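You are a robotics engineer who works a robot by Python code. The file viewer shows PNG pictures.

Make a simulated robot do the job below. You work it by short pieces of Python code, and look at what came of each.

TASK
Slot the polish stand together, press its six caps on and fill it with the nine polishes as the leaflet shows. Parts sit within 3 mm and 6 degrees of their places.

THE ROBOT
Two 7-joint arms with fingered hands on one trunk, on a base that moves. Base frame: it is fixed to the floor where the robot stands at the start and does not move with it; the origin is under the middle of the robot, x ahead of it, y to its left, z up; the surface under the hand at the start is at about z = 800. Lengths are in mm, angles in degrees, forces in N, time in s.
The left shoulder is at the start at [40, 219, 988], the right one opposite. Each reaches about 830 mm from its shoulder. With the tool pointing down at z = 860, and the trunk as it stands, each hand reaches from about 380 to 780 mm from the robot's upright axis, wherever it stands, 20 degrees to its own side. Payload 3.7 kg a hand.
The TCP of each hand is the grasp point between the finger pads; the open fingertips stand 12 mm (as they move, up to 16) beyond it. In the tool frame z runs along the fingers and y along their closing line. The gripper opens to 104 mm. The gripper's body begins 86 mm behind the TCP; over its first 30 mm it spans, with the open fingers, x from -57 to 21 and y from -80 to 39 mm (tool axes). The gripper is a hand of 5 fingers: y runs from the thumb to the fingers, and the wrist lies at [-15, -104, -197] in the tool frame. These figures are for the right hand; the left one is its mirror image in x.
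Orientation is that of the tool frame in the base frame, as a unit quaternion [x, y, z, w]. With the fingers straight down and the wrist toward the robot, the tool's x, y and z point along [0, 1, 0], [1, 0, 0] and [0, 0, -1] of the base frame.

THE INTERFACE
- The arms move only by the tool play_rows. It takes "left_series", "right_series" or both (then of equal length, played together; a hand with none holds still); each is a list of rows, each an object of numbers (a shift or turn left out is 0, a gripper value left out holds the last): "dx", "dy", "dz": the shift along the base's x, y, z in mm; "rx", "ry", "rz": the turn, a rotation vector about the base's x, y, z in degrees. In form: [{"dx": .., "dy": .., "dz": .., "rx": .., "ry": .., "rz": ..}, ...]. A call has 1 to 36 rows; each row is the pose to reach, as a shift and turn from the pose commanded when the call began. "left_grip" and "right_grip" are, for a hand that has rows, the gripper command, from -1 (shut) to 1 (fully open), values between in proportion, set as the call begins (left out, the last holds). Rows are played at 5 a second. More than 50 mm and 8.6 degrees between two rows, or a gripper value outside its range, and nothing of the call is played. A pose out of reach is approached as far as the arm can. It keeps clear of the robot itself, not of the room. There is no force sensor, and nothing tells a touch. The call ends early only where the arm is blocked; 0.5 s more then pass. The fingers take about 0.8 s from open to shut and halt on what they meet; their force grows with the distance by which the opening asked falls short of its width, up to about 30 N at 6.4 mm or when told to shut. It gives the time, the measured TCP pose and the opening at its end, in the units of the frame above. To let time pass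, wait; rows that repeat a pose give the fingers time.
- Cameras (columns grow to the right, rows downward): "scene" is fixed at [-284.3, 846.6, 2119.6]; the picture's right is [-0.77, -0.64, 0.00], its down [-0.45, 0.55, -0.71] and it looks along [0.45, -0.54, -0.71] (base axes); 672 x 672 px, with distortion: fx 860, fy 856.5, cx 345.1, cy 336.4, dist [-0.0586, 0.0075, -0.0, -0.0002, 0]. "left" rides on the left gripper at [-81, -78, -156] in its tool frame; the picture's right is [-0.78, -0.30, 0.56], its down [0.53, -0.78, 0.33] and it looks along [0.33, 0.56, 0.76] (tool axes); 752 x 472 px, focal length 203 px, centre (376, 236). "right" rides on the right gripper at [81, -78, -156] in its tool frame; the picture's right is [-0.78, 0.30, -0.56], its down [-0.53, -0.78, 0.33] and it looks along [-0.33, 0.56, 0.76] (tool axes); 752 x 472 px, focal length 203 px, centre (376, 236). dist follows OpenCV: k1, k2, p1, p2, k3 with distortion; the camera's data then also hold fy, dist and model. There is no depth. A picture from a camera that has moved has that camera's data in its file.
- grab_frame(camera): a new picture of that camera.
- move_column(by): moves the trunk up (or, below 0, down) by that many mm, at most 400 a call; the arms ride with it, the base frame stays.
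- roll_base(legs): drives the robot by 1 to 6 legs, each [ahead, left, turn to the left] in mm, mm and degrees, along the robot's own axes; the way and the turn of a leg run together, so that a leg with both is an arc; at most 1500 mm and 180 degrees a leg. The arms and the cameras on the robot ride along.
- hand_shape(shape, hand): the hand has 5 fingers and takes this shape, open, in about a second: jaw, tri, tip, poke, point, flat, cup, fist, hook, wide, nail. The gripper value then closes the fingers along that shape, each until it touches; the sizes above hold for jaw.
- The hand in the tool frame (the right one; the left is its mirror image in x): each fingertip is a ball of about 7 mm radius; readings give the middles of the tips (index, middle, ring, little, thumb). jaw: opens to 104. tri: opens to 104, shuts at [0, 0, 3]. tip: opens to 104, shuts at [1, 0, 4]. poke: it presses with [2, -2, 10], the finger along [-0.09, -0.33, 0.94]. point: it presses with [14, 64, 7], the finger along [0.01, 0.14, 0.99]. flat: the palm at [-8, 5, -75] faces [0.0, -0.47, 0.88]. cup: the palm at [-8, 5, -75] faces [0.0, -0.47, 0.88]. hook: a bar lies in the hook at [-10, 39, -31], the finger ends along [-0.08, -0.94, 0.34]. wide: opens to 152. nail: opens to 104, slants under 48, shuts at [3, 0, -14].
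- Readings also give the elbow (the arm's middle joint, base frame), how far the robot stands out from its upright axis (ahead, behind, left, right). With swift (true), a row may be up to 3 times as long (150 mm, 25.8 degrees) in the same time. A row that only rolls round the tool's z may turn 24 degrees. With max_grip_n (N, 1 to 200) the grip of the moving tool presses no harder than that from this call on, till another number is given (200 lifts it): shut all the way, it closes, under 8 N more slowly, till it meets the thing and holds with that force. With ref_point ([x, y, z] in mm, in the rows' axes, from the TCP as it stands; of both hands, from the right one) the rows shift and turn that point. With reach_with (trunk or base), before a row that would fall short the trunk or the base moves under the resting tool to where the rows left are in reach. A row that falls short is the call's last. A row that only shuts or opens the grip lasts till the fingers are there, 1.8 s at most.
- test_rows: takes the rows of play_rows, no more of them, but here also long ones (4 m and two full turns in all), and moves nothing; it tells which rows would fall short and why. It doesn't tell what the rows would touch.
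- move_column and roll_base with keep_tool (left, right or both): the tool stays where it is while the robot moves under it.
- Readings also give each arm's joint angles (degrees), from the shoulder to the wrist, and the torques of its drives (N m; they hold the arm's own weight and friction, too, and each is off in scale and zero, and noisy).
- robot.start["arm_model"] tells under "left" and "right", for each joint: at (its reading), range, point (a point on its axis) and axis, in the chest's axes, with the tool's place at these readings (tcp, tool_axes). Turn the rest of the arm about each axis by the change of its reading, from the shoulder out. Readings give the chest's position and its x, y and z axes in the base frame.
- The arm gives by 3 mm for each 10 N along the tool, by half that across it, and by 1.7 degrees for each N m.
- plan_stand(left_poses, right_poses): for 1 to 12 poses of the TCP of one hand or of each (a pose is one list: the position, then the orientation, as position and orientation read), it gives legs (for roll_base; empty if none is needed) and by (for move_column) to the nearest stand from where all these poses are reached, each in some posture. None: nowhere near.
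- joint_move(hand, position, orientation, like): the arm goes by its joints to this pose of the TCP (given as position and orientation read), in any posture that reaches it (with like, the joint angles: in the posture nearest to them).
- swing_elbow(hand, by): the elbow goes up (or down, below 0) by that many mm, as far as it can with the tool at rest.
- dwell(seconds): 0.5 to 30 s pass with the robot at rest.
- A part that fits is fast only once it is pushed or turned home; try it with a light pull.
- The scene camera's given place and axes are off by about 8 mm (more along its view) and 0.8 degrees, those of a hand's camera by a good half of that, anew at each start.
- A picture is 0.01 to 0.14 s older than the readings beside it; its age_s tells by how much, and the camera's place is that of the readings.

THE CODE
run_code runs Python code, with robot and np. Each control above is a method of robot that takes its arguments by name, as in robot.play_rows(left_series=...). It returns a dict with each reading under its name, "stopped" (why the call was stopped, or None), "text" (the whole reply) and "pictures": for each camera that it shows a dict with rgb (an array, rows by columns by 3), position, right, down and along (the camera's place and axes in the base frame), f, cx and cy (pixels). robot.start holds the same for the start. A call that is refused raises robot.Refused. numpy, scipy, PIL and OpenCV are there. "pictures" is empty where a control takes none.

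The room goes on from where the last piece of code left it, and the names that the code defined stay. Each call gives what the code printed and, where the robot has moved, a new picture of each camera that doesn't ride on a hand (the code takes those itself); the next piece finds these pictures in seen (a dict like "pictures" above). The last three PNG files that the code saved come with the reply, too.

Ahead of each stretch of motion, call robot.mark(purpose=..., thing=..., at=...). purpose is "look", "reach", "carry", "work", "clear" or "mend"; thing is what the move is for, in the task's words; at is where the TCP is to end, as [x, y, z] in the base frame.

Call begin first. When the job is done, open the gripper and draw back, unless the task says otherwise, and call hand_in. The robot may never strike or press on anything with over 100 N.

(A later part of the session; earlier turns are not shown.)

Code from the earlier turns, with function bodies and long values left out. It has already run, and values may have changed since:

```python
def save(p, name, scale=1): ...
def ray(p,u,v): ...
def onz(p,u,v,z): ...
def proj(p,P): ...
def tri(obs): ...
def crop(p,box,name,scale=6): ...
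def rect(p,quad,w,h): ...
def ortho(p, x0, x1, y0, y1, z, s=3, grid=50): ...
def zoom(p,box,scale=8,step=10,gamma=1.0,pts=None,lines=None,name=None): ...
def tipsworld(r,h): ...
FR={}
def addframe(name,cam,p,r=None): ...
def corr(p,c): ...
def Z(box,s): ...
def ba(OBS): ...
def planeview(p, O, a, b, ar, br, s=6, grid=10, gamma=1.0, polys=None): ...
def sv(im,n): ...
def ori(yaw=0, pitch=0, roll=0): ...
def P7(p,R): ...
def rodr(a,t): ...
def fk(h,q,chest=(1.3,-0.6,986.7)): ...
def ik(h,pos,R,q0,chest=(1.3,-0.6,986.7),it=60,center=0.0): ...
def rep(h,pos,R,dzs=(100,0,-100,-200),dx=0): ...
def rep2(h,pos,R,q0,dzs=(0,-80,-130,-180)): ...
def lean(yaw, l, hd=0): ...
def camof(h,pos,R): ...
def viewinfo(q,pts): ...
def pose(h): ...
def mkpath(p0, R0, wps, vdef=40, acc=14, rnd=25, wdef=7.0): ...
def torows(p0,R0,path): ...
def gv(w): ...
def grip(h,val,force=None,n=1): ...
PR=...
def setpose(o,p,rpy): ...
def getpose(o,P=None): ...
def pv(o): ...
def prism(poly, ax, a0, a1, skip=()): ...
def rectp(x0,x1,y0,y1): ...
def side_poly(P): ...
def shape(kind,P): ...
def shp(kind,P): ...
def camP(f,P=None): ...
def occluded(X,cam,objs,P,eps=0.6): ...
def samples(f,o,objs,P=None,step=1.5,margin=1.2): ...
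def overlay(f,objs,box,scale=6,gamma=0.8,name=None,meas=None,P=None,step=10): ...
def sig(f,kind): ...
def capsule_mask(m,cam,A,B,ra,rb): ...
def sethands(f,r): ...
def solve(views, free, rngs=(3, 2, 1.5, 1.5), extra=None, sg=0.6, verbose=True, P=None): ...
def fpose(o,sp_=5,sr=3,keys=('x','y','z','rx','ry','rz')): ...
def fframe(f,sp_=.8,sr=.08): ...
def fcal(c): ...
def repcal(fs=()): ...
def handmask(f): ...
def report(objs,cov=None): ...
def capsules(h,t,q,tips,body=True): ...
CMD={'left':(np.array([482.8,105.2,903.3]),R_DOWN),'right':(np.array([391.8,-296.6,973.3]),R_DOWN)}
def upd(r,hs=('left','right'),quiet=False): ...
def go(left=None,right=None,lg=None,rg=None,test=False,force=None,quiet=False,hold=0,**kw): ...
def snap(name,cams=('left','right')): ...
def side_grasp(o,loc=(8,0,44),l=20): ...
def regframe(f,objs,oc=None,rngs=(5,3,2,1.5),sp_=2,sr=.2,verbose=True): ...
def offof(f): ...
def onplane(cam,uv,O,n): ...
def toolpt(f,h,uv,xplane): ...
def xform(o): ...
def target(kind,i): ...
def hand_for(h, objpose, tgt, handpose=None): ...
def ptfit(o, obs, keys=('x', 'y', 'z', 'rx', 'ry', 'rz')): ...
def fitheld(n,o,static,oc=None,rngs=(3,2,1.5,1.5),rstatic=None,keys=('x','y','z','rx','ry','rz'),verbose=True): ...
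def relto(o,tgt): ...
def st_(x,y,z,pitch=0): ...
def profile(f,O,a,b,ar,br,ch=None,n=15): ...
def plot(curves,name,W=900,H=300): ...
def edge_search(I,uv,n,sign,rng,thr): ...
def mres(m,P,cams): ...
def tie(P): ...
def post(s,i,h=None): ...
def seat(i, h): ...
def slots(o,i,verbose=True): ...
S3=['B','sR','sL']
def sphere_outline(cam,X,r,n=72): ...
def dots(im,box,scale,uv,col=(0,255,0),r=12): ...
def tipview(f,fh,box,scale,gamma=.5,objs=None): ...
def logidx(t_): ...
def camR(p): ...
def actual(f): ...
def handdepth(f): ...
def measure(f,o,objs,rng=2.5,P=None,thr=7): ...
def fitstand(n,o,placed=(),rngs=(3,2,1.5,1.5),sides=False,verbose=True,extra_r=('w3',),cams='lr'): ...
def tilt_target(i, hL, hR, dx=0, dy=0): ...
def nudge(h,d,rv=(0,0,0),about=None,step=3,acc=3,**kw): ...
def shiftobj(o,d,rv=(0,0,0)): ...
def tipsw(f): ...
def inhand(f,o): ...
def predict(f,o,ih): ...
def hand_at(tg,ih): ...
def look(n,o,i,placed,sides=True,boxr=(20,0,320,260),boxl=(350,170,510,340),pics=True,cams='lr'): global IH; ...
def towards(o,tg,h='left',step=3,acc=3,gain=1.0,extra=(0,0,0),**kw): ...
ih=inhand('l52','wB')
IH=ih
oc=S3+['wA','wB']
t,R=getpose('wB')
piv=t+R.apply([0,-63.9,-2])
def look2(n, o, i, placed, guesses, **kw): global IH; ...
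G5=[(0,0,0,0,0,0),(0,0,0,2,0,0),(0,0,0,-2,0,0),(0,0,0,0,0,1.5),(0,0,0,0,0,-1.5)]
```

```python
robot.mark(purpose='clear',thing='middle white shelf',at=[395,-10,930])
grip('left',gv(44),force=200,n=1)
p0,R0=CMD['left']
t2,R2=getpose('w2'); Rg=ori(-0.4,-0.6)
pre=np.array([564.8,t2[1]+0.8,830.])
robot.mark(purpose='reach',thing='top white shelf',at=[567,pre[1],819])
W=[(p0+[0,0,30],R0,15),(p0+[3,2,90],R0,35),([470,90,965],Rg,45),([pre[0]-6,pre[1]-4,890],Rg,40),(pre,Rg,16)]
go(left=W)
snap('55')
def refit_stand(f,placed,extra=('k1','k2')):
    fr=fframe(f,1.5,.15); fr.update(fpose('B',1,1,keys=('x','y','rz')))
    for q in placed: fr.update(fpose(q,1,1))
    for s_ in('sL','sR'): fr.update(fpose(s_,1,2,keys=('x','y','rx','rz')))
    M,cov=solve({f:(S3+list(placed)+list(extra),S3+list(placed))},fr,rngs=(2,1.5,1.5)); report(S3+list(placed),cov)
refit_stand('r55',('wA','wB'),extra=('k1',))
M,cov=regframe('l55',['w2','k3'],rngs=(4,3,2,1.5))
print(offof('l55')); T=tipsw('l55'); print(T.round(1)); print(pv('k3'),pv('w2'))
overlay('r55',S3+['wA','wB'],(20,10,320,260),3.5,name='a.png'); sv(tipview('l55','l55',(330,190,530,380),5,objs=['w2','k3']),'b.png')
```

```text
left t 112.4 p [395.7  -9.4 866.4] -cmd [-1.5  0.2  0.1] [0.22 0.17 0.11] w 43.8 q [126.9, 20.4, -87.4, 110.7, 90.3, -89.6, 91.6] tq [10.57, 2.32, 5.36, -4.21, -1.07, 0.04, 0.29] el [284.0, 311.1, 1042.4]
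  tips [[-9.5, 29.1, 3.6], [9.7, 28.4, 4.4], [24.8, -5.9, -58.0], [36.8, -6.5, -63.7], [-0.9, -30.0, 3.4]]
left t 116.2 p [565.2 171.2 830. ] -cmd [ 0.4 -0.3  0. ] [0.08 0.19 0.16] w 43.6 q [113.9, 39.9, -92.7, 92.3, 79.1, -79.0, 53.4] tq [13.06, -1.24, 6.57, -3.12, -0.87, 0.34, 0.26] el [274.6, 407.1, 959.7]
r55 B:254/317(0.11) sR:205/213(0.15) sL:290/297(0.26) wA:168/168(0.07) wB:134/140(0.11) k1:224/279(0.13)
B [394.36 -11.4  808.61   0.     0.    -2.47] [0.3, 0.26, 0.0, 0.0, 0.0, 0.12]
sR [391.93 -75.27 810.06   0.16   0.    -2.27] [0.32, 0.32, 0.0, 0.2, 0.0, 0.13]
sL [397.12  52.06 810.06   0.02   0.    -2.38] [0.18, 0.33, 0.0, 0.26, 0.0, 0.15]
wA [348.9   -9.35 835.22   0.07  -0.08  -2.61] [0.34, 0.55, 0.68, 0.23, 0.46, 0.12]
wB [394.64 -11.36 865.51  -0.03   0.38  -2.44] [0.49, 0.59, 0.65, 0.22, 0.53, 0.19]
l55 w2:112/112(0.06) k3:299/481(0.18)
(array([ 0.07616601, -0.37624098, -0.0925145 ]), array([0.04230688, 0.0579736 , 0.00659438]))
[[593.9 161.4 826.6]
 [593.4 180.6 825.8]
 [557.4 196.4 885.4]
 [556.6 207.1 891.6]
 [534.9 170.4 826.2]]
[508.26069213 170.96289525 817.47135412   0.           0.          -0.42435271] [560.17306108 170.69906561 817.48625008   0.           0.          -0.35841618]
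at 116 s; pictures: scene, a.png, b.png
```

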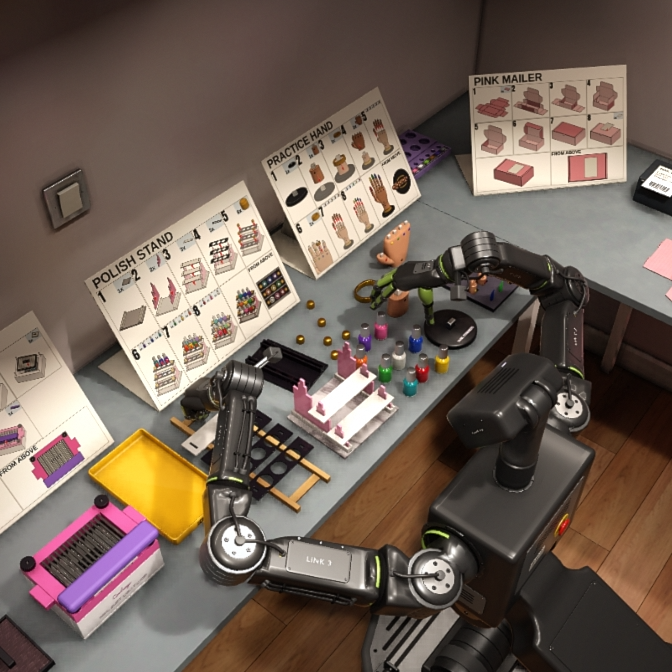

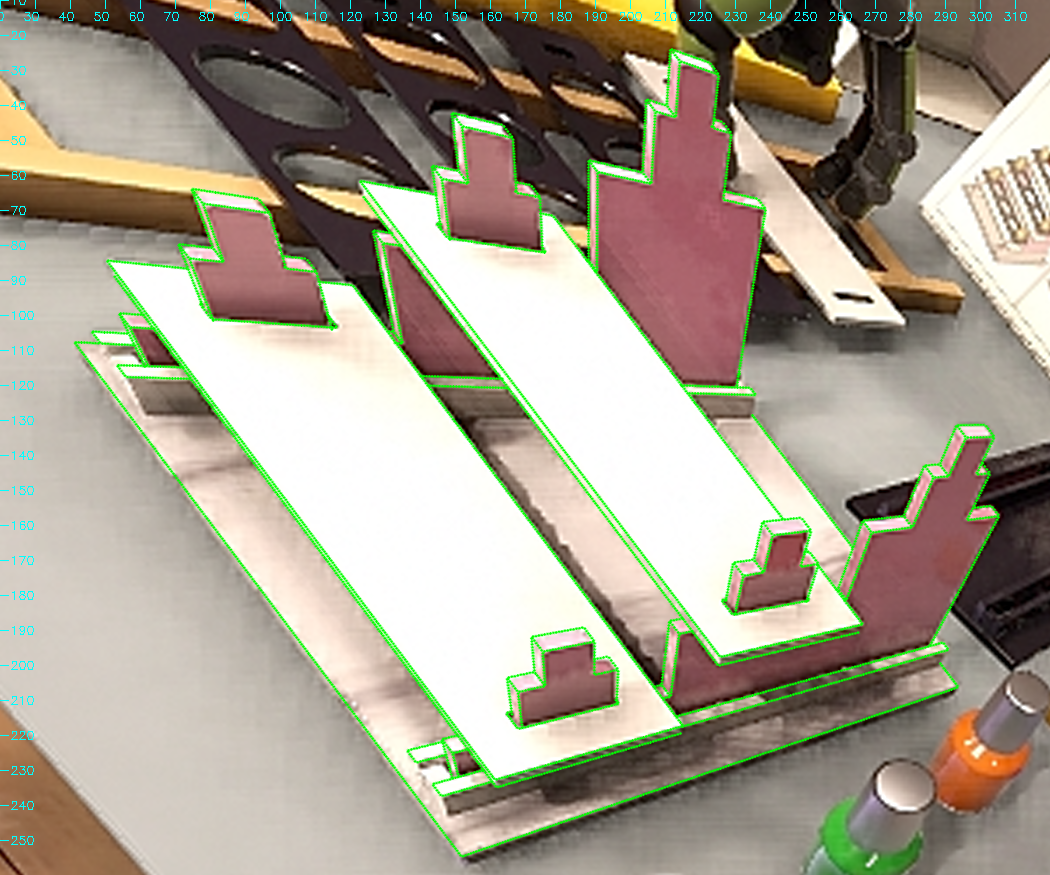

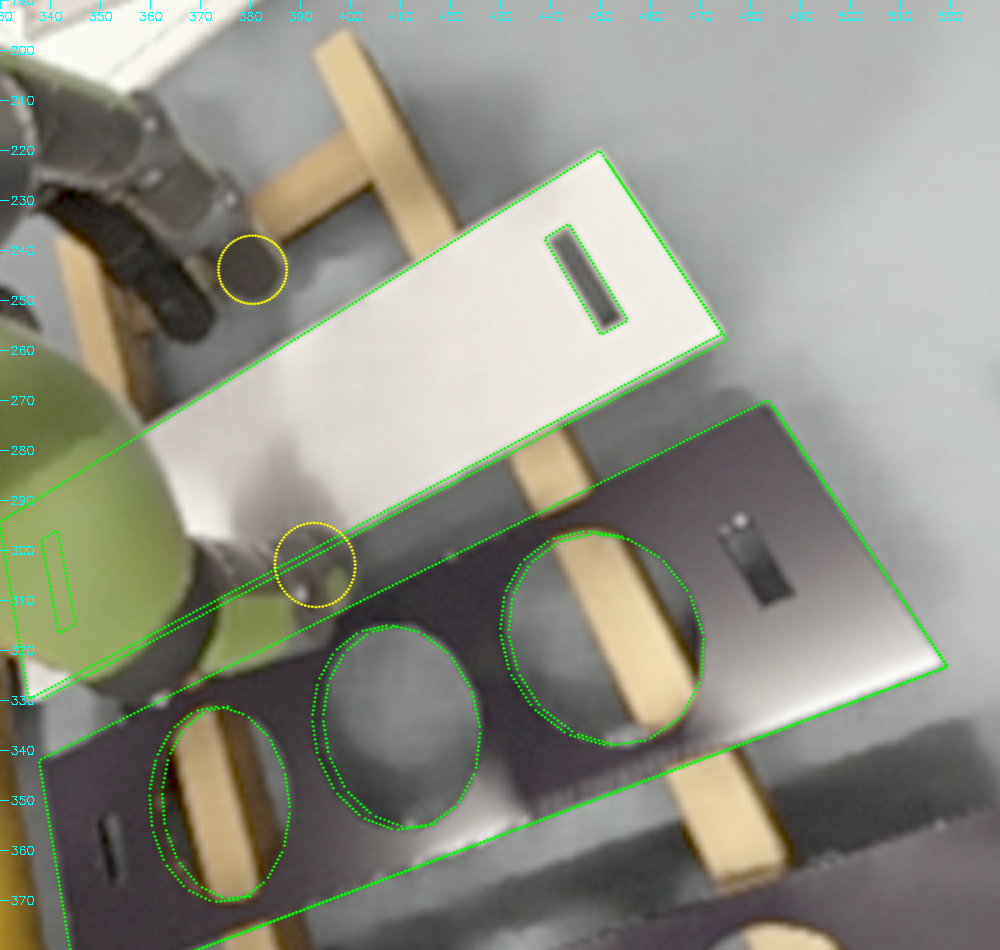

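```python
p,R=CMD['left']
go(left=[(p+[0,0.3,-4],R,3),(p+[2.6,0.3,-7],R,2.5),(p+[4,0.3,-11.2],R,2.5)],acc=3)
snap('56')
f='l56'; PR['w2.x']+=4.5
fr=fframe(f,1.5,.15); fr.update(fpose('w2',keys=('x','y','rz')))
M,cov=solve({f:(['w2','k3','k2'],['w2','k3','k2'])},fr,rngs=(4,3,2,1.5)); report(['w2'],cov)
print(offof(f),actual(f)[0]-getpose('w2')[0]); t,R=getpose('w2'); print(R.inv().apply(tipsw(f)-t).round(1))
sv(tipview(f,f,(330,190,530,380),5,objs=['w2','k3']),'b.png')
```

```text
left t 117.4 p [567.3 173.4 818.8] -cmd [-1.5  1.6  0. ] [ 0.17  0.28 -0.09] w 44.1 q [112.6, 40.1, -93.0, 92.5, 78.1, -78.0, 53.7] tq [13.29, -0.75, 6.06, -2.56, -0.89, 0.6, 0.32] el [275.0, 407.9, 953.2]
l56 w2:98/98(0.05) k3:314/511(0.18) k2:358/607(0.13)
w2 [566.   171.   817.49   0.     0.    -0.8 ] [0.22, 0.1, 0.0, 0.0, 0.0, 0.21]
(array([-0.55532293, -0.12989672,  0.77395327]), array([-0.00654492,  0.24229769, -0.03994898])) [2.24650489 0.66596179 2.08770319]
[[ 31.4  -8.6  -1.3]
 [ 30.6  10.6  -2.1]
 [ -5.4  26.   57.5]
 [ -6.3  36.7  63.7]
 [-27.7  -0.4  -1.5]]
at 117 s; pictures: scene, b.png
```

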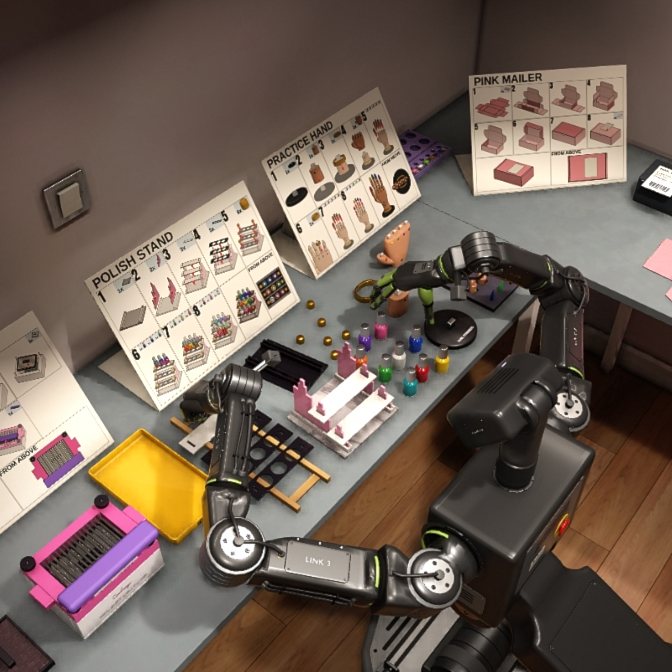

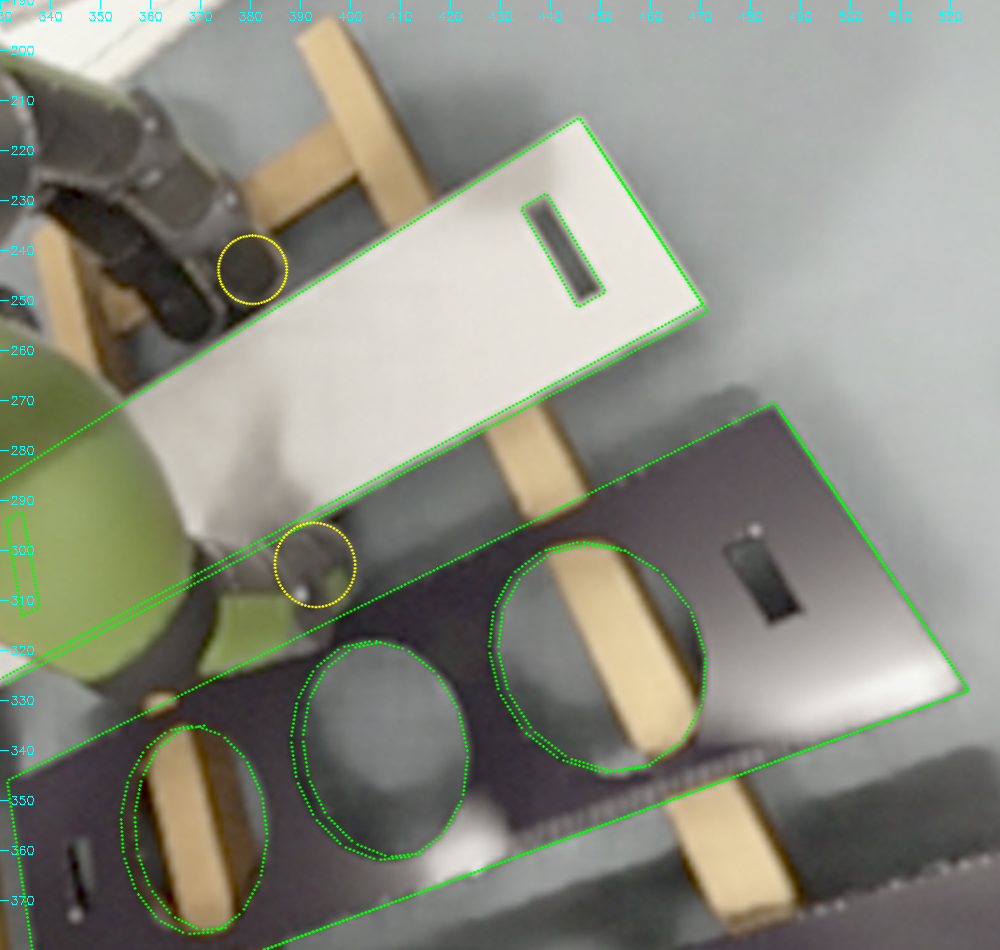

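```python
p,R=CMD['left']
go(left=[(p+[-0.3,0,-0.8],R,2)],lg=-1,force=7,hold=4,acc=3)
snap('57'); f='l57'
setpose('wC',getpose('w2')[0]+[2,0,0],pv('w2')[3:])
fr=fframe(f,1.5,.15); fr.update(fpose('wC',2,3))
M,cov=solve({f:(['wC','k3','k2'],['wC','k3','k2'])},fr,rngs=(3,2,1.5)); report(['wC'],cov)
t,R=getpose('wC'); print(actual(f)[0]-t); print(R.inv().apply(tipsw(f)-t).round(1))
sv(tipview(f,f,(330,190,530,380),5,objs=['wC','k3']),'b.png')
```

```text
left t 119.1 p [567.1 172.9 818.5] -cmd [-1.4  1.1  0.5] [0.08 0.19 0.08] w 36.0 q [112.6, 40.2, -93.0, 92.8, 77.9, -77.9, 53.9] tq [13.28, -0.37, 6.81, -2.91, -0.89, 0.45, 0.26] el [275.0, 407.9, 953.2]
l57 wC:85/85(0.06) k3:333/521(0.18) k2:371/612(0.13)
wC [567.46 170.73 817.16   0.25   0.32   0.47] [0.6, 0.11, 0.76, 0.64, 1.24, 0.39]
[0.15625453 0.51542386 0.80318986]
[[ 24.9  -9.9  -2.6]
 [ 24.1   8.3  -3.2]
 [ -6.7  26.   63.5]
 [ -6.6  36.9  69.1]
 [-26.2   1.5  -2.2]]
at 119 s; pictures: scene, b.png
```

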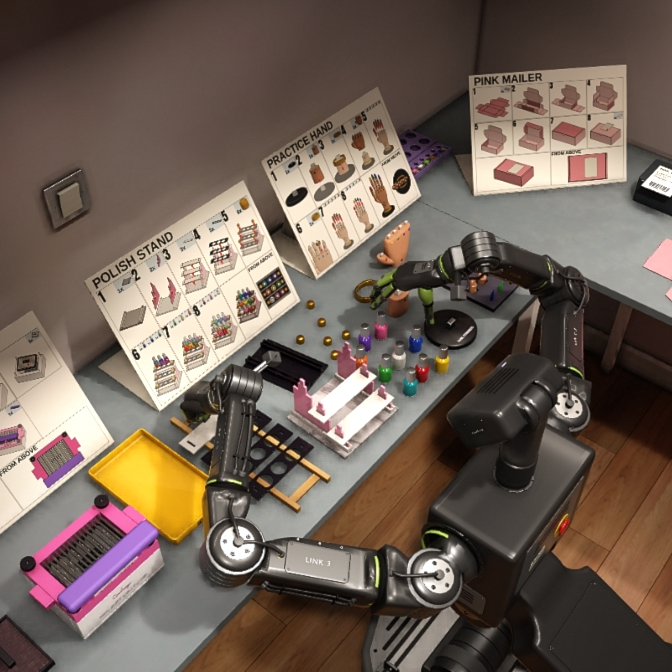

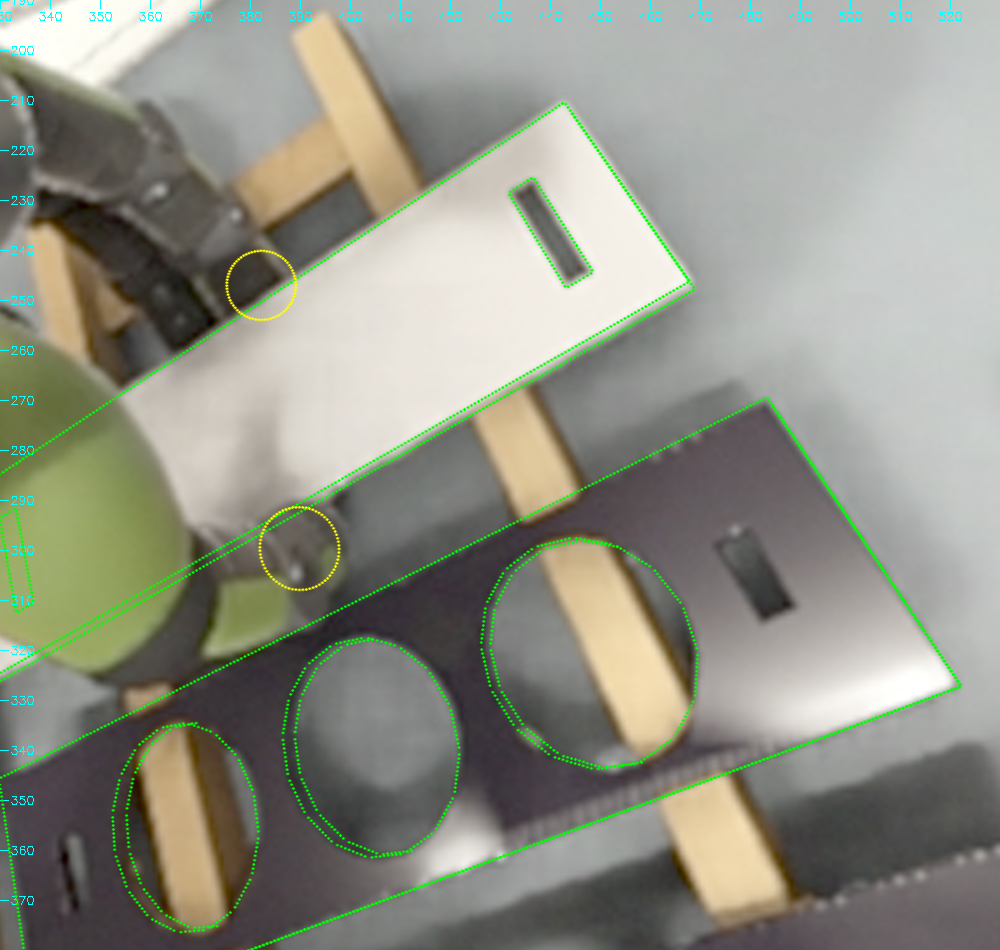

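```python
robot.mark(purpose='carry',thing='top white shelf',at=[441,-13,896])
IH=inhand('l57','wC')
p,R=CMD['left']
go(left=[(p+[0,0,5],R,2),(p+[0,0,18],R,6)],acc=3)
snap('58'); f='l58'; predict(f,'wC',IH)
fr=fframe(f,1.5,.15); fr.update(fpose('wC',2,3))
M,cov=solve({f:(['wC','k3','k2'],['wC','k3','k2'])},fr,rngs=(3,2,1.5)); report(['wC'],cov)
t,R=getpose('wC'); print(actual(f)[0]-t); print(R.inv().apply(tipsw(f)-t).round(1))
sv(tipview(f,f,(330,190,530,380),5,objs=['wC','k3']),'b.png')
```

```text
left t 120.6 p [566.6 172.6 837.1] -cmd [-1.9  0.8  1.1] [ 0.17  0.28 -0.09] w 35.9 q [115.0, 39.3, -93.4, 90.7, 80.3, -78.8, 52.3] tq [13.32, -0.42, 6.8, -2.98, -0.8, 0.5, 0.18] el [276.1, 402.9, 964.4]
l58 wC:89/89(0.05) k3:308/483(0.16) k2:337/622(0.16)
wC [567.88 170.88 835.01  -0.9    0.77   0.08] [0.58, 0.13, 0.75, 0.6, 1.18, 0.38]
[0.03072168 0.37931114 0.86796713]
[[ 24.9  -9.8  -2.6]
 [ 25.5   7.9  -2.5]
 [ -6.1  24.6  66. ]
 [ -6.7  35.3  71.4]
 [-26.3   1.3  -2.3]]
at 121 s; pictures: scene, b.png
```

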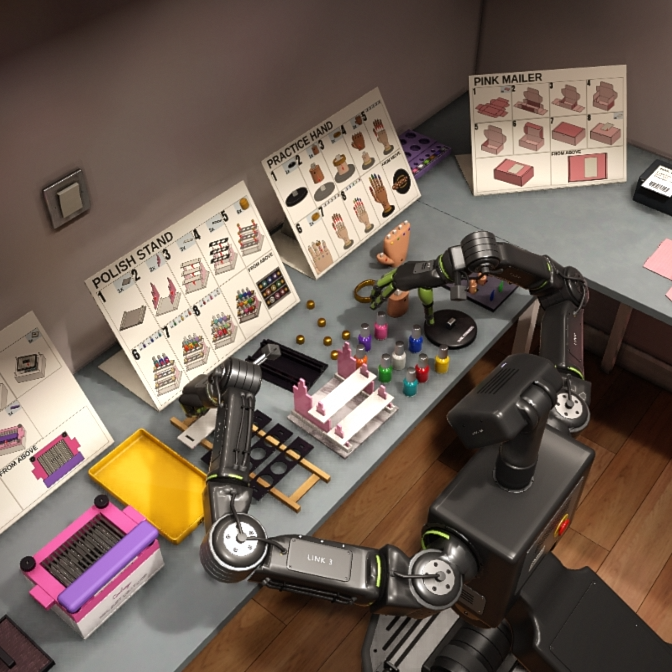

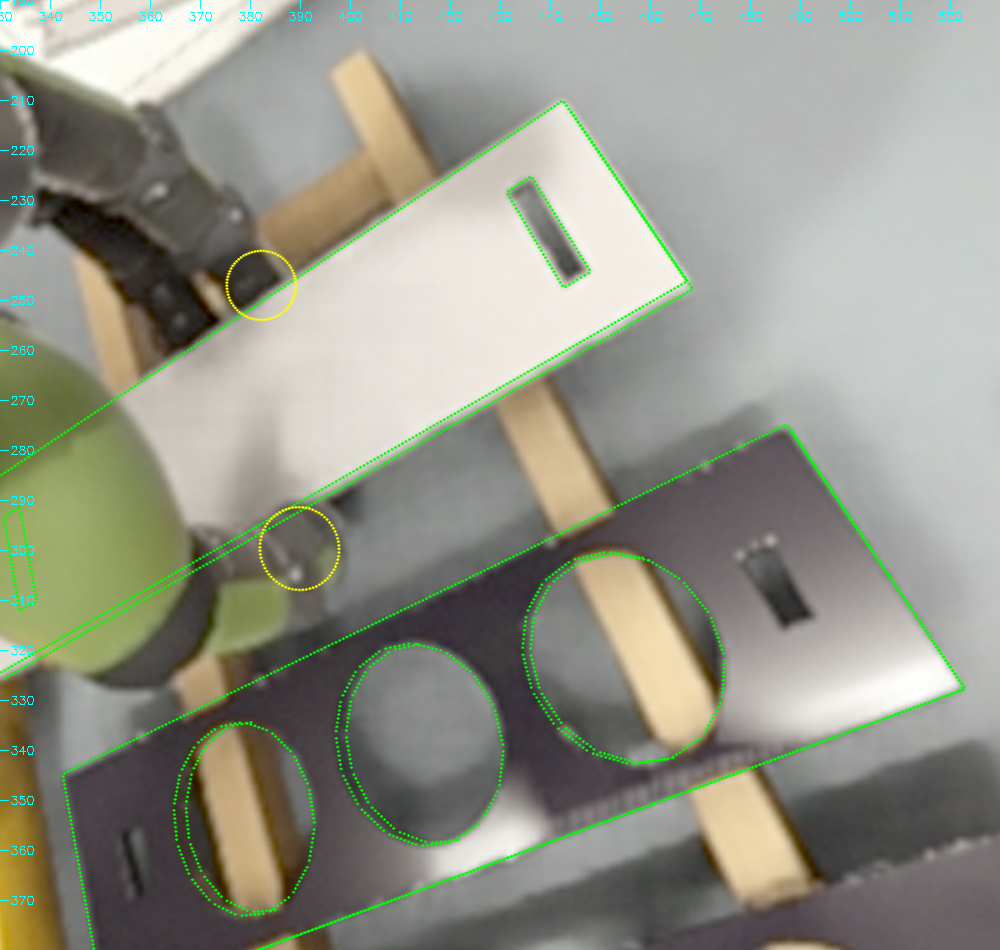

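```python
IH=inhand('l58','wC')
tg=tilt_target(2,4.5,5); p1,R1=hand_at(tg,IH); p1=p1-np.array([-1.0,0.2,1.6]); print(p1,R1.as_euler('xyz',degrees=True))
p0,R0=CMD['left']
W=[(p0+[-5,-5,45],R0,20),([520,95,945],R1,28),(p1+[10,10,26],R1,24),(p1+[0,0,12],R1,12),(p1,R1,6)]
go(left=W,acc=8)
for k in range(6): PR['fr.r59.%d'%k]=PR['fr.r55.%d'%k]
s=look2('59','wC',2,('wA','wB'),G5,boxr=(130,0,330,200))
```

```text
[441.38096978 -13.46179952 933.20431907] [178.91038289  -0.65728802  87.14336961]
left t 124.2 p [440.2 -15.  933.5] -cmd [-1.2 -1.5  0.3] [0.1  0.05 0.11] w 35.9 q [129.4, 15.4, -85.3, 91.9, 91.7, -93.8, 74.0] tq [11.57, 2.99, 5.67, -4.56, -1.05, 0.28, 0.29] el [282.2, 284.8, 1055.7]
   (0, 0, 0, 0, 0, 0) 153 [439.  -15.2 933.9  -0.3  -0.5  -2.5]
   (0, 0, 0, 2, 0, 0) 135 [440.7 -15.1 931.7   1.3  -2.4  -2.4]
   (0, 0, 0, -2, 0, 0) 153 [439.  -15.2 933.8  -0.3  -0.8  -2.5]
   (0, 0, 0, 0, 0, 1.5) 155 [439.1 -15.2 933.8  -0.3  -0.6  -2.5]
   (0, 0, 0, 0, 0, -1.5) 152 [439.  -15.2 933.8  -0.3  -0.7  -2.5]
l59 B:231/295(0.20) sR:58/79(0.17) sL:86/104(0.17) wA:273/275(0.09) wB:252/253(0.19) wC:91/91(0.05)
r59 B:244/317(0.12) sR:188/196(0.15) sL:251/268(0.17) wA:166/167(0.06) wB:140/140(0.08) wC:77/186(0.16)
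wC [439.17 -15.32 933.69  -0.16  -0.7   -2.42] [0.36, 0.21, 0.23, 0.14, 0.51, 0.21]
sR [391.99 -75.18 810.06   0.38   0.    -2.2 ] [0.15, 0.21, 0.0, 0.19, 0.0, 0.11]
sL [397.3   52.18 810.06   0.05   0.    -2.48] [0.13, 0.27, 0.0, 0.24, 0.0, 0.14]
wA [349.    -9.42 835.27   0.04   0.21  -2.67] [0.08, 0.11, 0.17, 0.11, 0.43, 0.06]
wB [394.58 -11.2  865.37   0.04  -0.41  -2.42] [0.13, 0.14, 0.17, 0.11, 0.37, 0.08]
wC slot-post  R [-1.22 -1.5   4.7 ]  L [-1.12 -1.64  4.33]  rot [-0.16 -0.7   0.05]
in-hand change [-0.05 -0.3  -0.66] [-0.72 -0.09 -0.  ] off [array([-1.86, -1.45,  0.71]), array([ 0.16,  0.01, -0.08])]
at 124 s; pictures: scene, a.png, b.png
```

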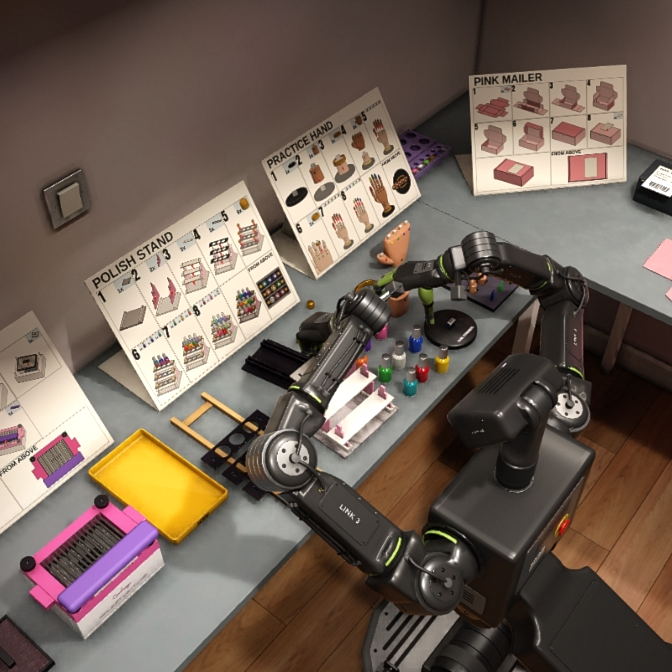

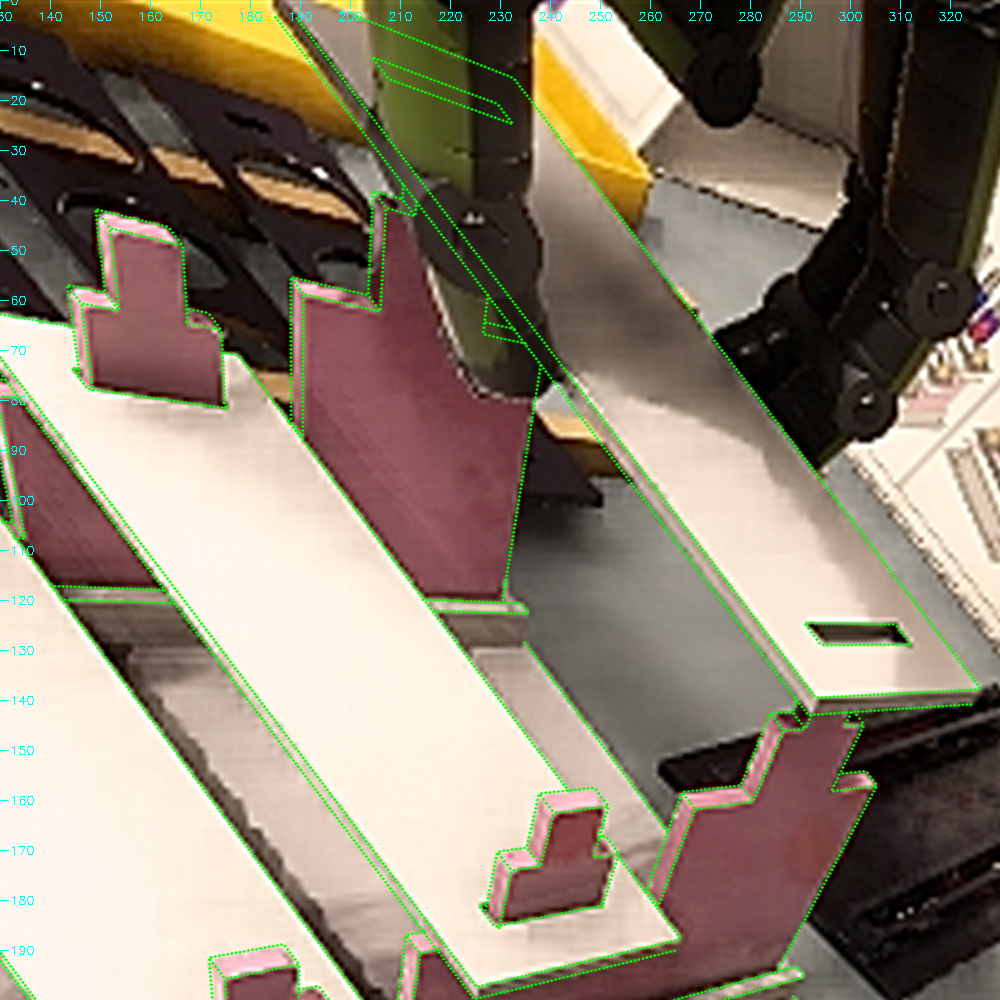

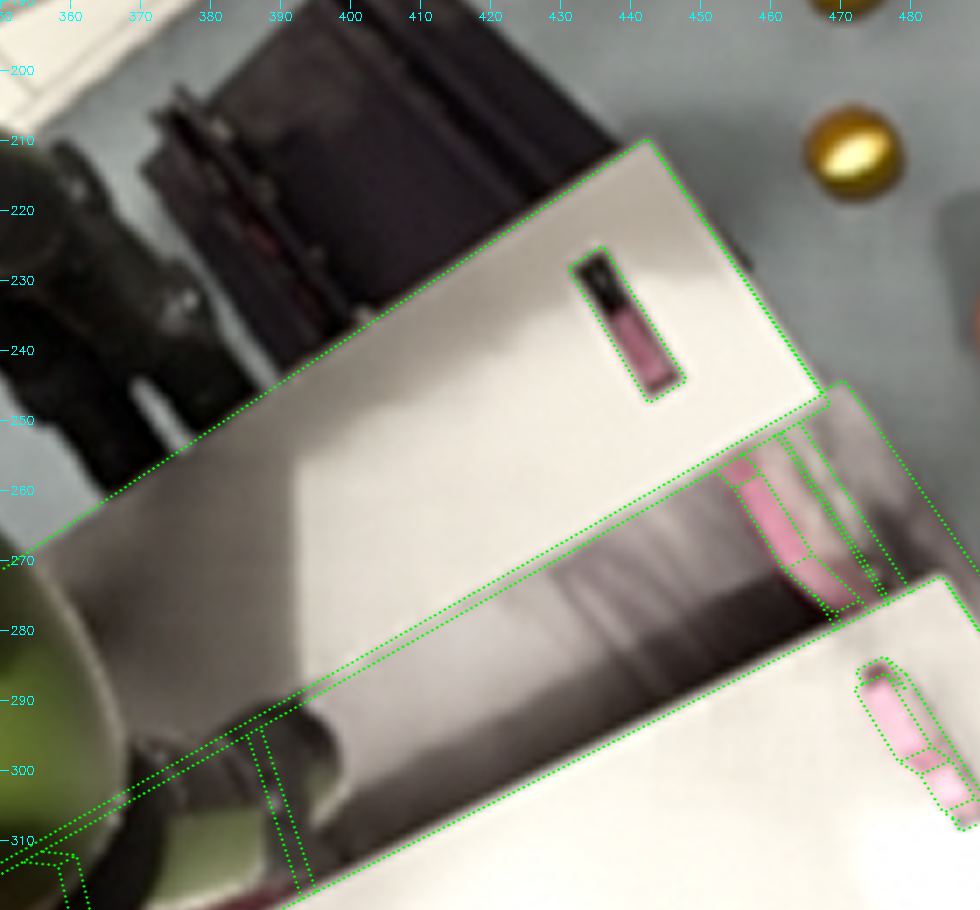

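```python
towards('wC',tilt_target(2,1.3,1.3),step=2,gain=0.7,extra=(0,0.1,0))
def rprev(n,m):
    for k in range(6): PR['fr.r%s.%d'%(n,k)]=PR['fr.r%s.%d'%(m,k)]
rprev('60','59'); s=look2('60','wC',2,('wA','wB'),G5[:1],boxr=(130,0,330,200))
```

```text
d [ 1.28  1.62 -3.21] rv [0.13 0.49 0.03]
left t 125.1 p [441.6 -12.7 931.2] -cmd [-1.1 -0.9  1.2] [-0.34  0.06 -0.08] w 35.9 q [128.9, 15.7, -85.4, 92.0, 91.7, -93.5, 73.9] tq [10.65, 2.75, 4.97, -4.13, -1.13, 0.29, 0.24] el [281.6, 286.0, 1053.3]
   (0, 0, 0, 0, 0, 0) 161 [440.7 -14.3 930.2  -0.5  -0.2  -2.2]
l60 B:228/301(0.17) sR:59/79(0.18) sL:87/102(0.19) wA:274/279(0.09) wB:256/256(0.20) wC:92/93(0.05)
r60 B:249/320(0.10) sR:186/194(0.14) sL:253/267(0.19) wA:168/168(0.06) wB:139/139(0.08) wC:87/195(0.14)
wC [440.94 -14.17 930.01  -0.49  -0.09  -2.19] [0.33, 0.21, 0.2, 0.11, 0.48, 0.19]
sR [392.11 -75.14 810.06   0.35   0.    -2.19] [0.15, 0.21, 0.0, 0.19, 0.0, 0.11]
sL [397.33  52.19 810.06   0.08   0.    -2.49] [0.13, 0.26, 0.0, 0.24, 0.0, 0.14]
wA [349.11  -9.37 835.17   0.04   0.25  -2.64] [0.08, 0.11, 0.17, 0.11, 0.43, 0.06]
wB [394.67 -11.08 865.31   0.03  -0.6   -2.4 ] [0.13, 0.14, 0.17, 0.12, 0.39, 0.07]
wC slot-post  R [ 0.6  -0.42  1.39]  L [ 0.27 -0.37  0.28]  rot [-0.49 -0.09  0.27]
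in-hand change [ 0.01 -0.07  0.17] [ 0.15 -0.01 -0.17] off [array([-1.3 , -1.94,  0.42]), array([-0.28,  0.  , -0.06])]
at 125 s; pictures: scene, a.png, b.png
```

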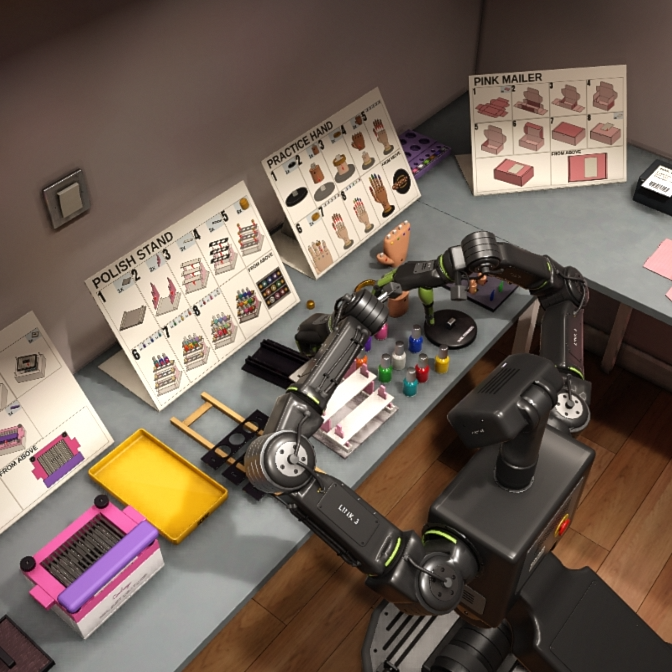

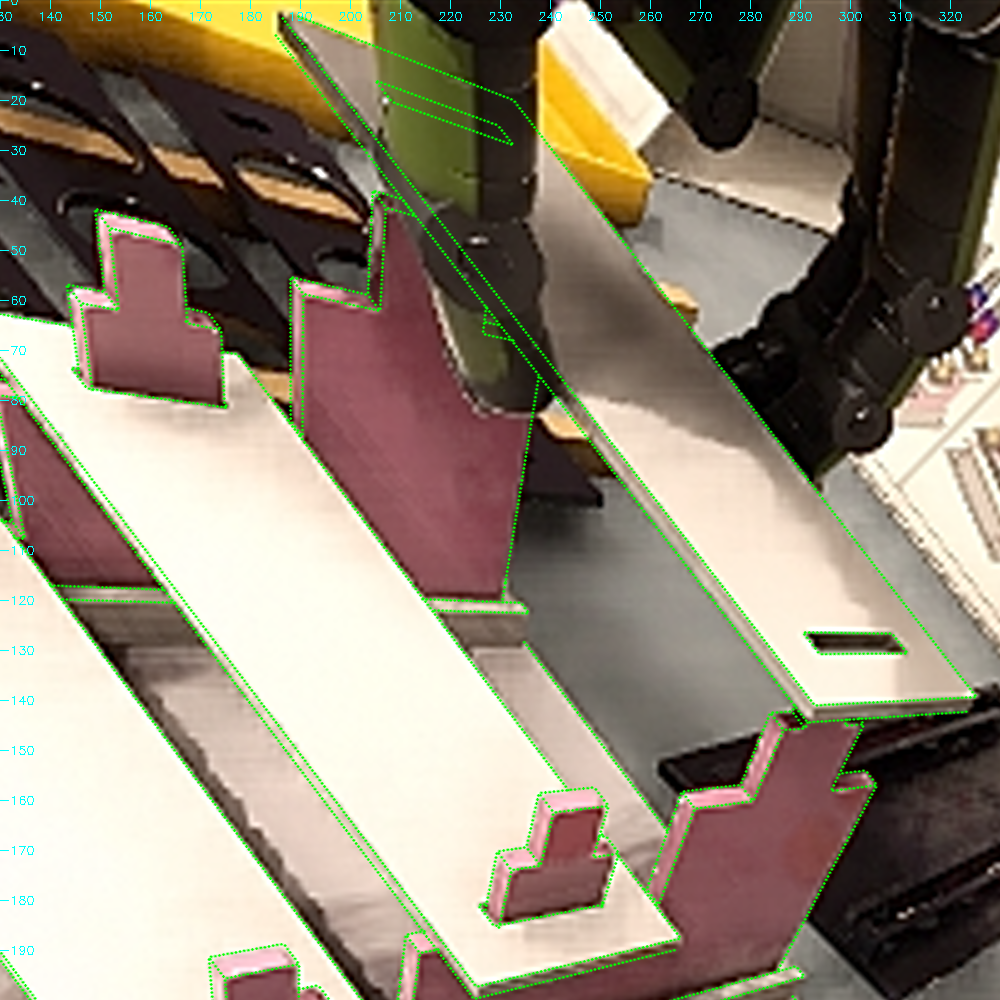

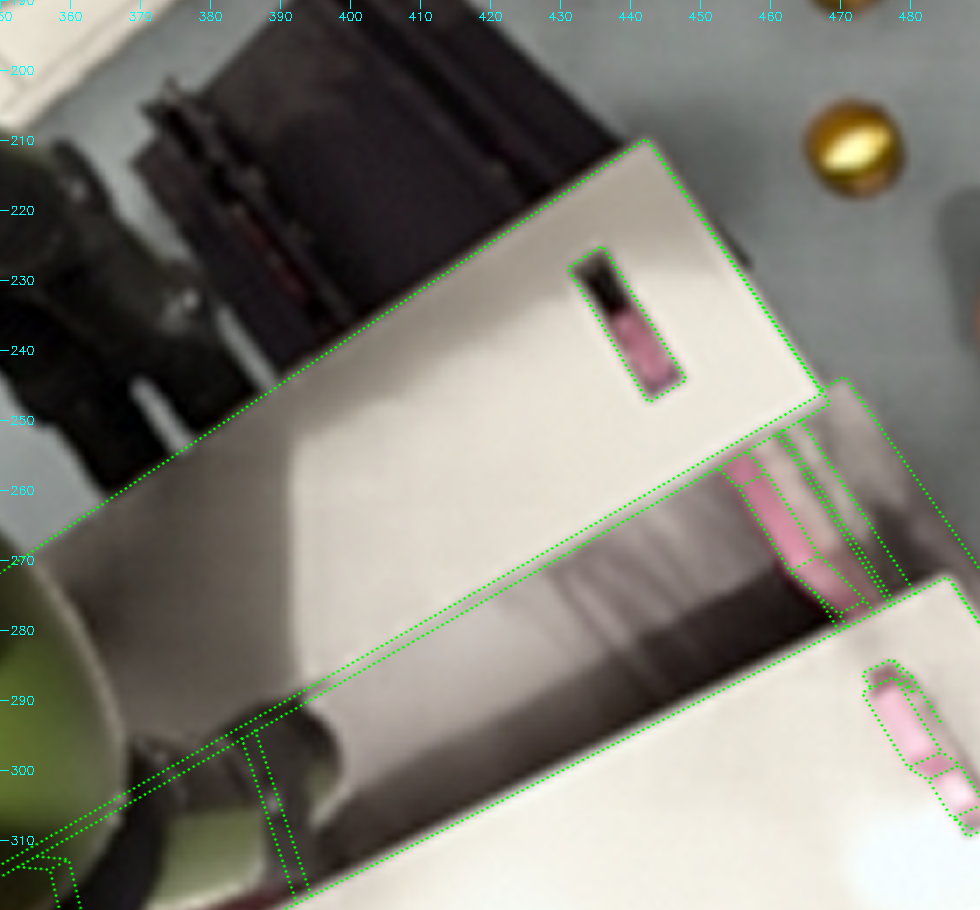

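```python
p,R=CMD['left']
go(left=[(p+[-0.1,0.45,-0.1],R,1),(p+[-0.2,0.45,-4],R,1.6)],acc=2,rnd=0)
rprev('61','60'); s=look2('61','wC',2,('wA','wB'),G5,boxr=(130,0,330,200))
```

```text
left t 126.3 p [440.6 -11.5 926.6] -cmd [-1.9 -0.1  0.6] [-0.34  0.06 -0.08] w 36.1 q [128.6, 16.3, -85.4, 93.2, 91.5, -93.4, 74.5] tq [10.76, 3.15, 5.36, -4.46, -1.0, 0.22, 0.33] el [279.7, 292.1, 1052.8]
   (0, 0, 0, 0, 0, 0) 175 [440.3 -12.8 925.2   0.2   0.9  -2.5]
   (0, 0, 0, 2, 0, 0) 175 [440.4 -12.8 925.1   0.2   0.9  -2.5]
   (0, 0, 0, -2, 0, 0) 115 [439.7 -12.9 925.8  -1.9  -1.   -4.1]
   (0, 0, 0, 0, 0, 1.5) 138 [437.9 -12.5 926.1   0.3  -5.1  -2. ]
   (0, 0, 0, 0, 0, -1.5) 176 [440.3 -12.8 925.2   0.2   0.9  -2.6]
l61 B:251/316(0.17) sR:71/85(0.20) sL:83/102(0.21) wA:283/283(0.09) wB:262/262(0.20) wC:81/81(0.08)
r61 B:245/321(0.12) sR:184/198(0.14) sL:249/263(0.18) wA:168/168(0.06) wB:142/143(0.07) wC:134/182(0.14)
wC [441.54 -11.81 924.16   0.62   0.84  -2.21] [0.25, 0.21, 0.22, 0.12, 0.31, 0.15]
sR [392.02 -75.26 810.06  -0.48   0.    -2.24] [0.15, 0.2, 0.0, 0.18, 0.0, 0.11]
sL [397.47  52.2  810.06  -0.75   0.    -2.38] [0.13, 0.27, 0.0, 0.25, 0.0, 0.14]
wA [349.12  -9.18 835.36   0.05   0.33  -2.69] [0.08, 0.1, 0.16, 0.11, 0.43, 0.06]
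wB [394.76 -10.51 865.34   0.08  -0.5   -2.43] [0.13, 0.13, 0.17, 0.11, 0.38, 0.07]
wC slot-post  R [ 1.11  0.58 -5.7 ]  L [ 0.6   0.37 -4.31]  rot [0.62 0.84 0.25]
in-hand change [0.6  1.53 2.05] [ 0.89  1.1  -0.02] off [array([-2.08, -0.56,  0.61]), array([-0.28,  0.06, -0.12])]
at 126 s; pictures: scene, a.png, b.png
```

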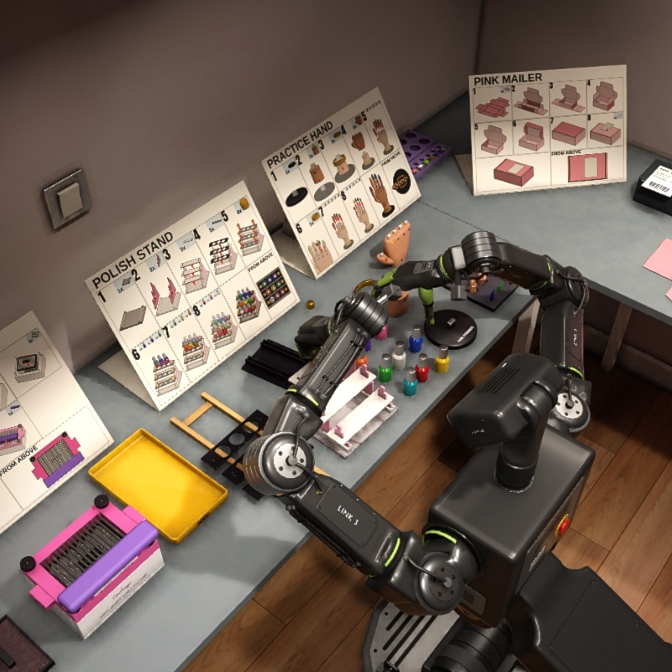

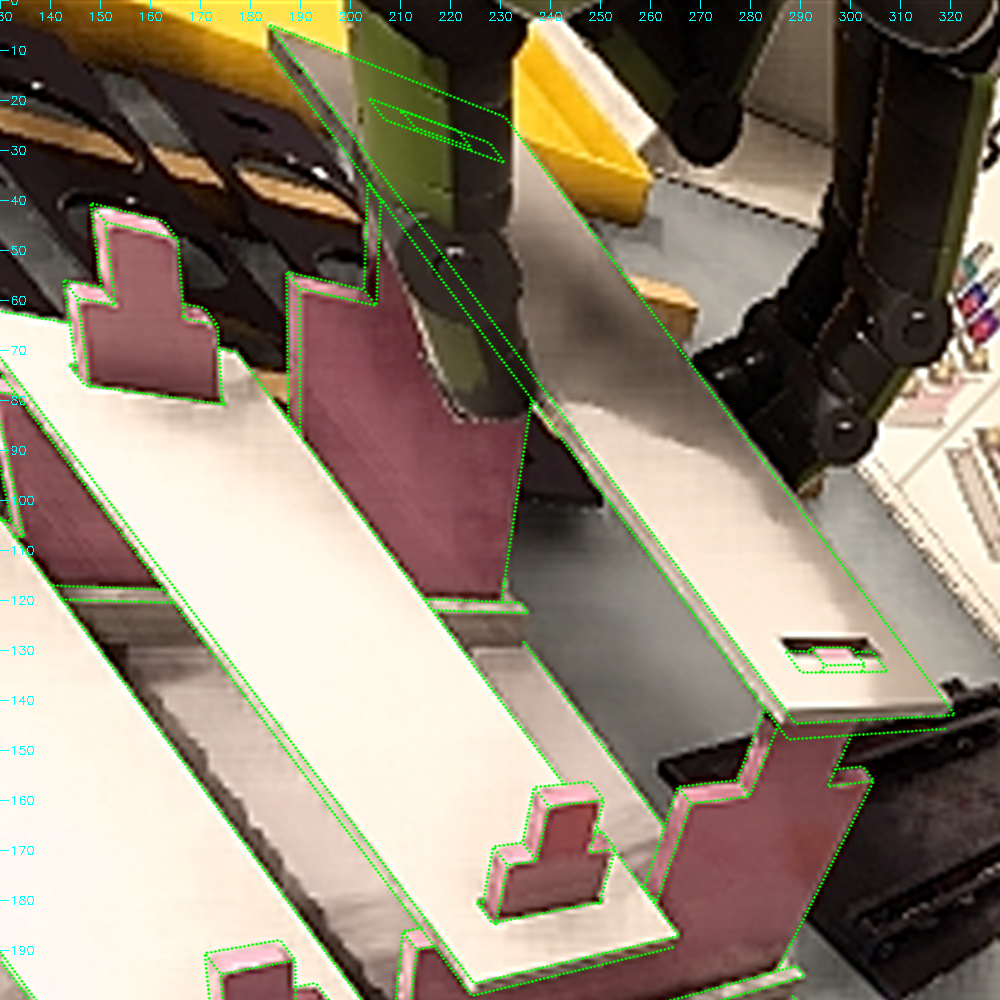

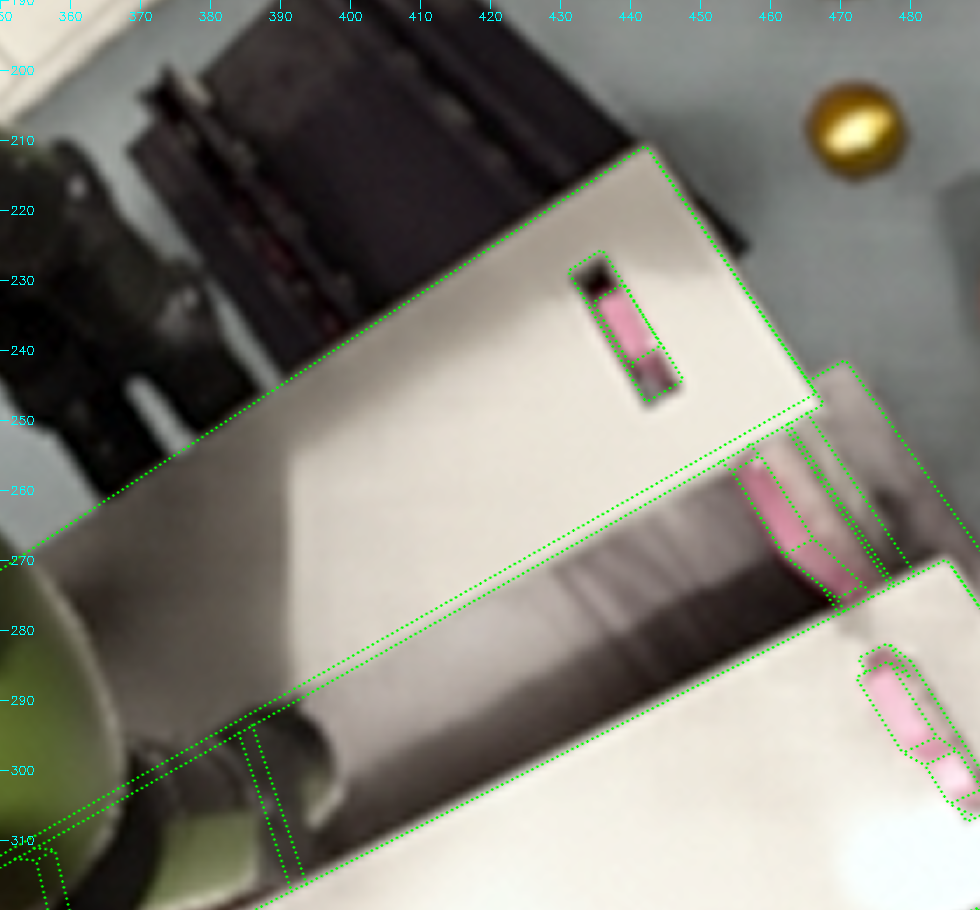

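```python
setpose('wC',[440.94,-14.17,930.01],[-0.49,-0.09,-2.19]); IH=inhand('l60','wC')
predict('l61','wC',IH); report(['wC'])
M=fitstand('61','wC',placed=('wA','wB'),sides=True,extra_r=(),rngs=(1.2,1.0,1.0)); slots('wC',2)
oc=S3+['wA','wB','wC']
overlay('r61',oc,(250,90,330,170),10,name='a.png'); overlay('l61',oc,(410,200,480,270),10,name='b.png'); zoom(FR['r61'],(270,110,330,160),14,name='c.png')
```

```text
wC [439.96 -12.34 926.19  -0.49  -0.04  -2.26] 
l61 B:250/316(0.18) sR:65/79(0.20) sL:83/102(0.20) wA:283/283(0.09) wB:262/262(0.19) wC:87/87(0.07)
r61 B:244/319(0.12) sR:185/193(0.14) sL:247/261(0.18) wA:168/168(0.06) wB:140/142(0.07) wC:80/189(0.15)
wC [440.12 -11.65 925.97  -0.7    0.08  -3.11] [0.34, 0.21, 0.21, 0.12, 0.49, 0.22]
sR [392.04 -75.23 810.06  -0.49   0.    -2.28] [0.15, 0.21, 0.0, 0.2, 0.0, 0.11]
sL [397.43  52.17 810.06  -0.8    0.    -2.41] [0.13, 0.28, 0.0, 0.25, 0.0, 0.14]
wA [349.11  -9.11 835.32   0.04   0.32  -2.67] [0.08, 0.11, 0.16, 0.11, 0.44, 0.06]
wB [394.72 -10.41 865.33   0.08  -0.64  -2.41] [0.13, 0.13, 0.17, 0.11, 0.39, 0.07]
wC slot-post  R [-1.27  0.53 -2.42]  L [ 0.25  0.32 -3.97]  rot [-0.69  0.08 -0.64]
at 126 s; pictures: a.png, b.png, c.png
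```

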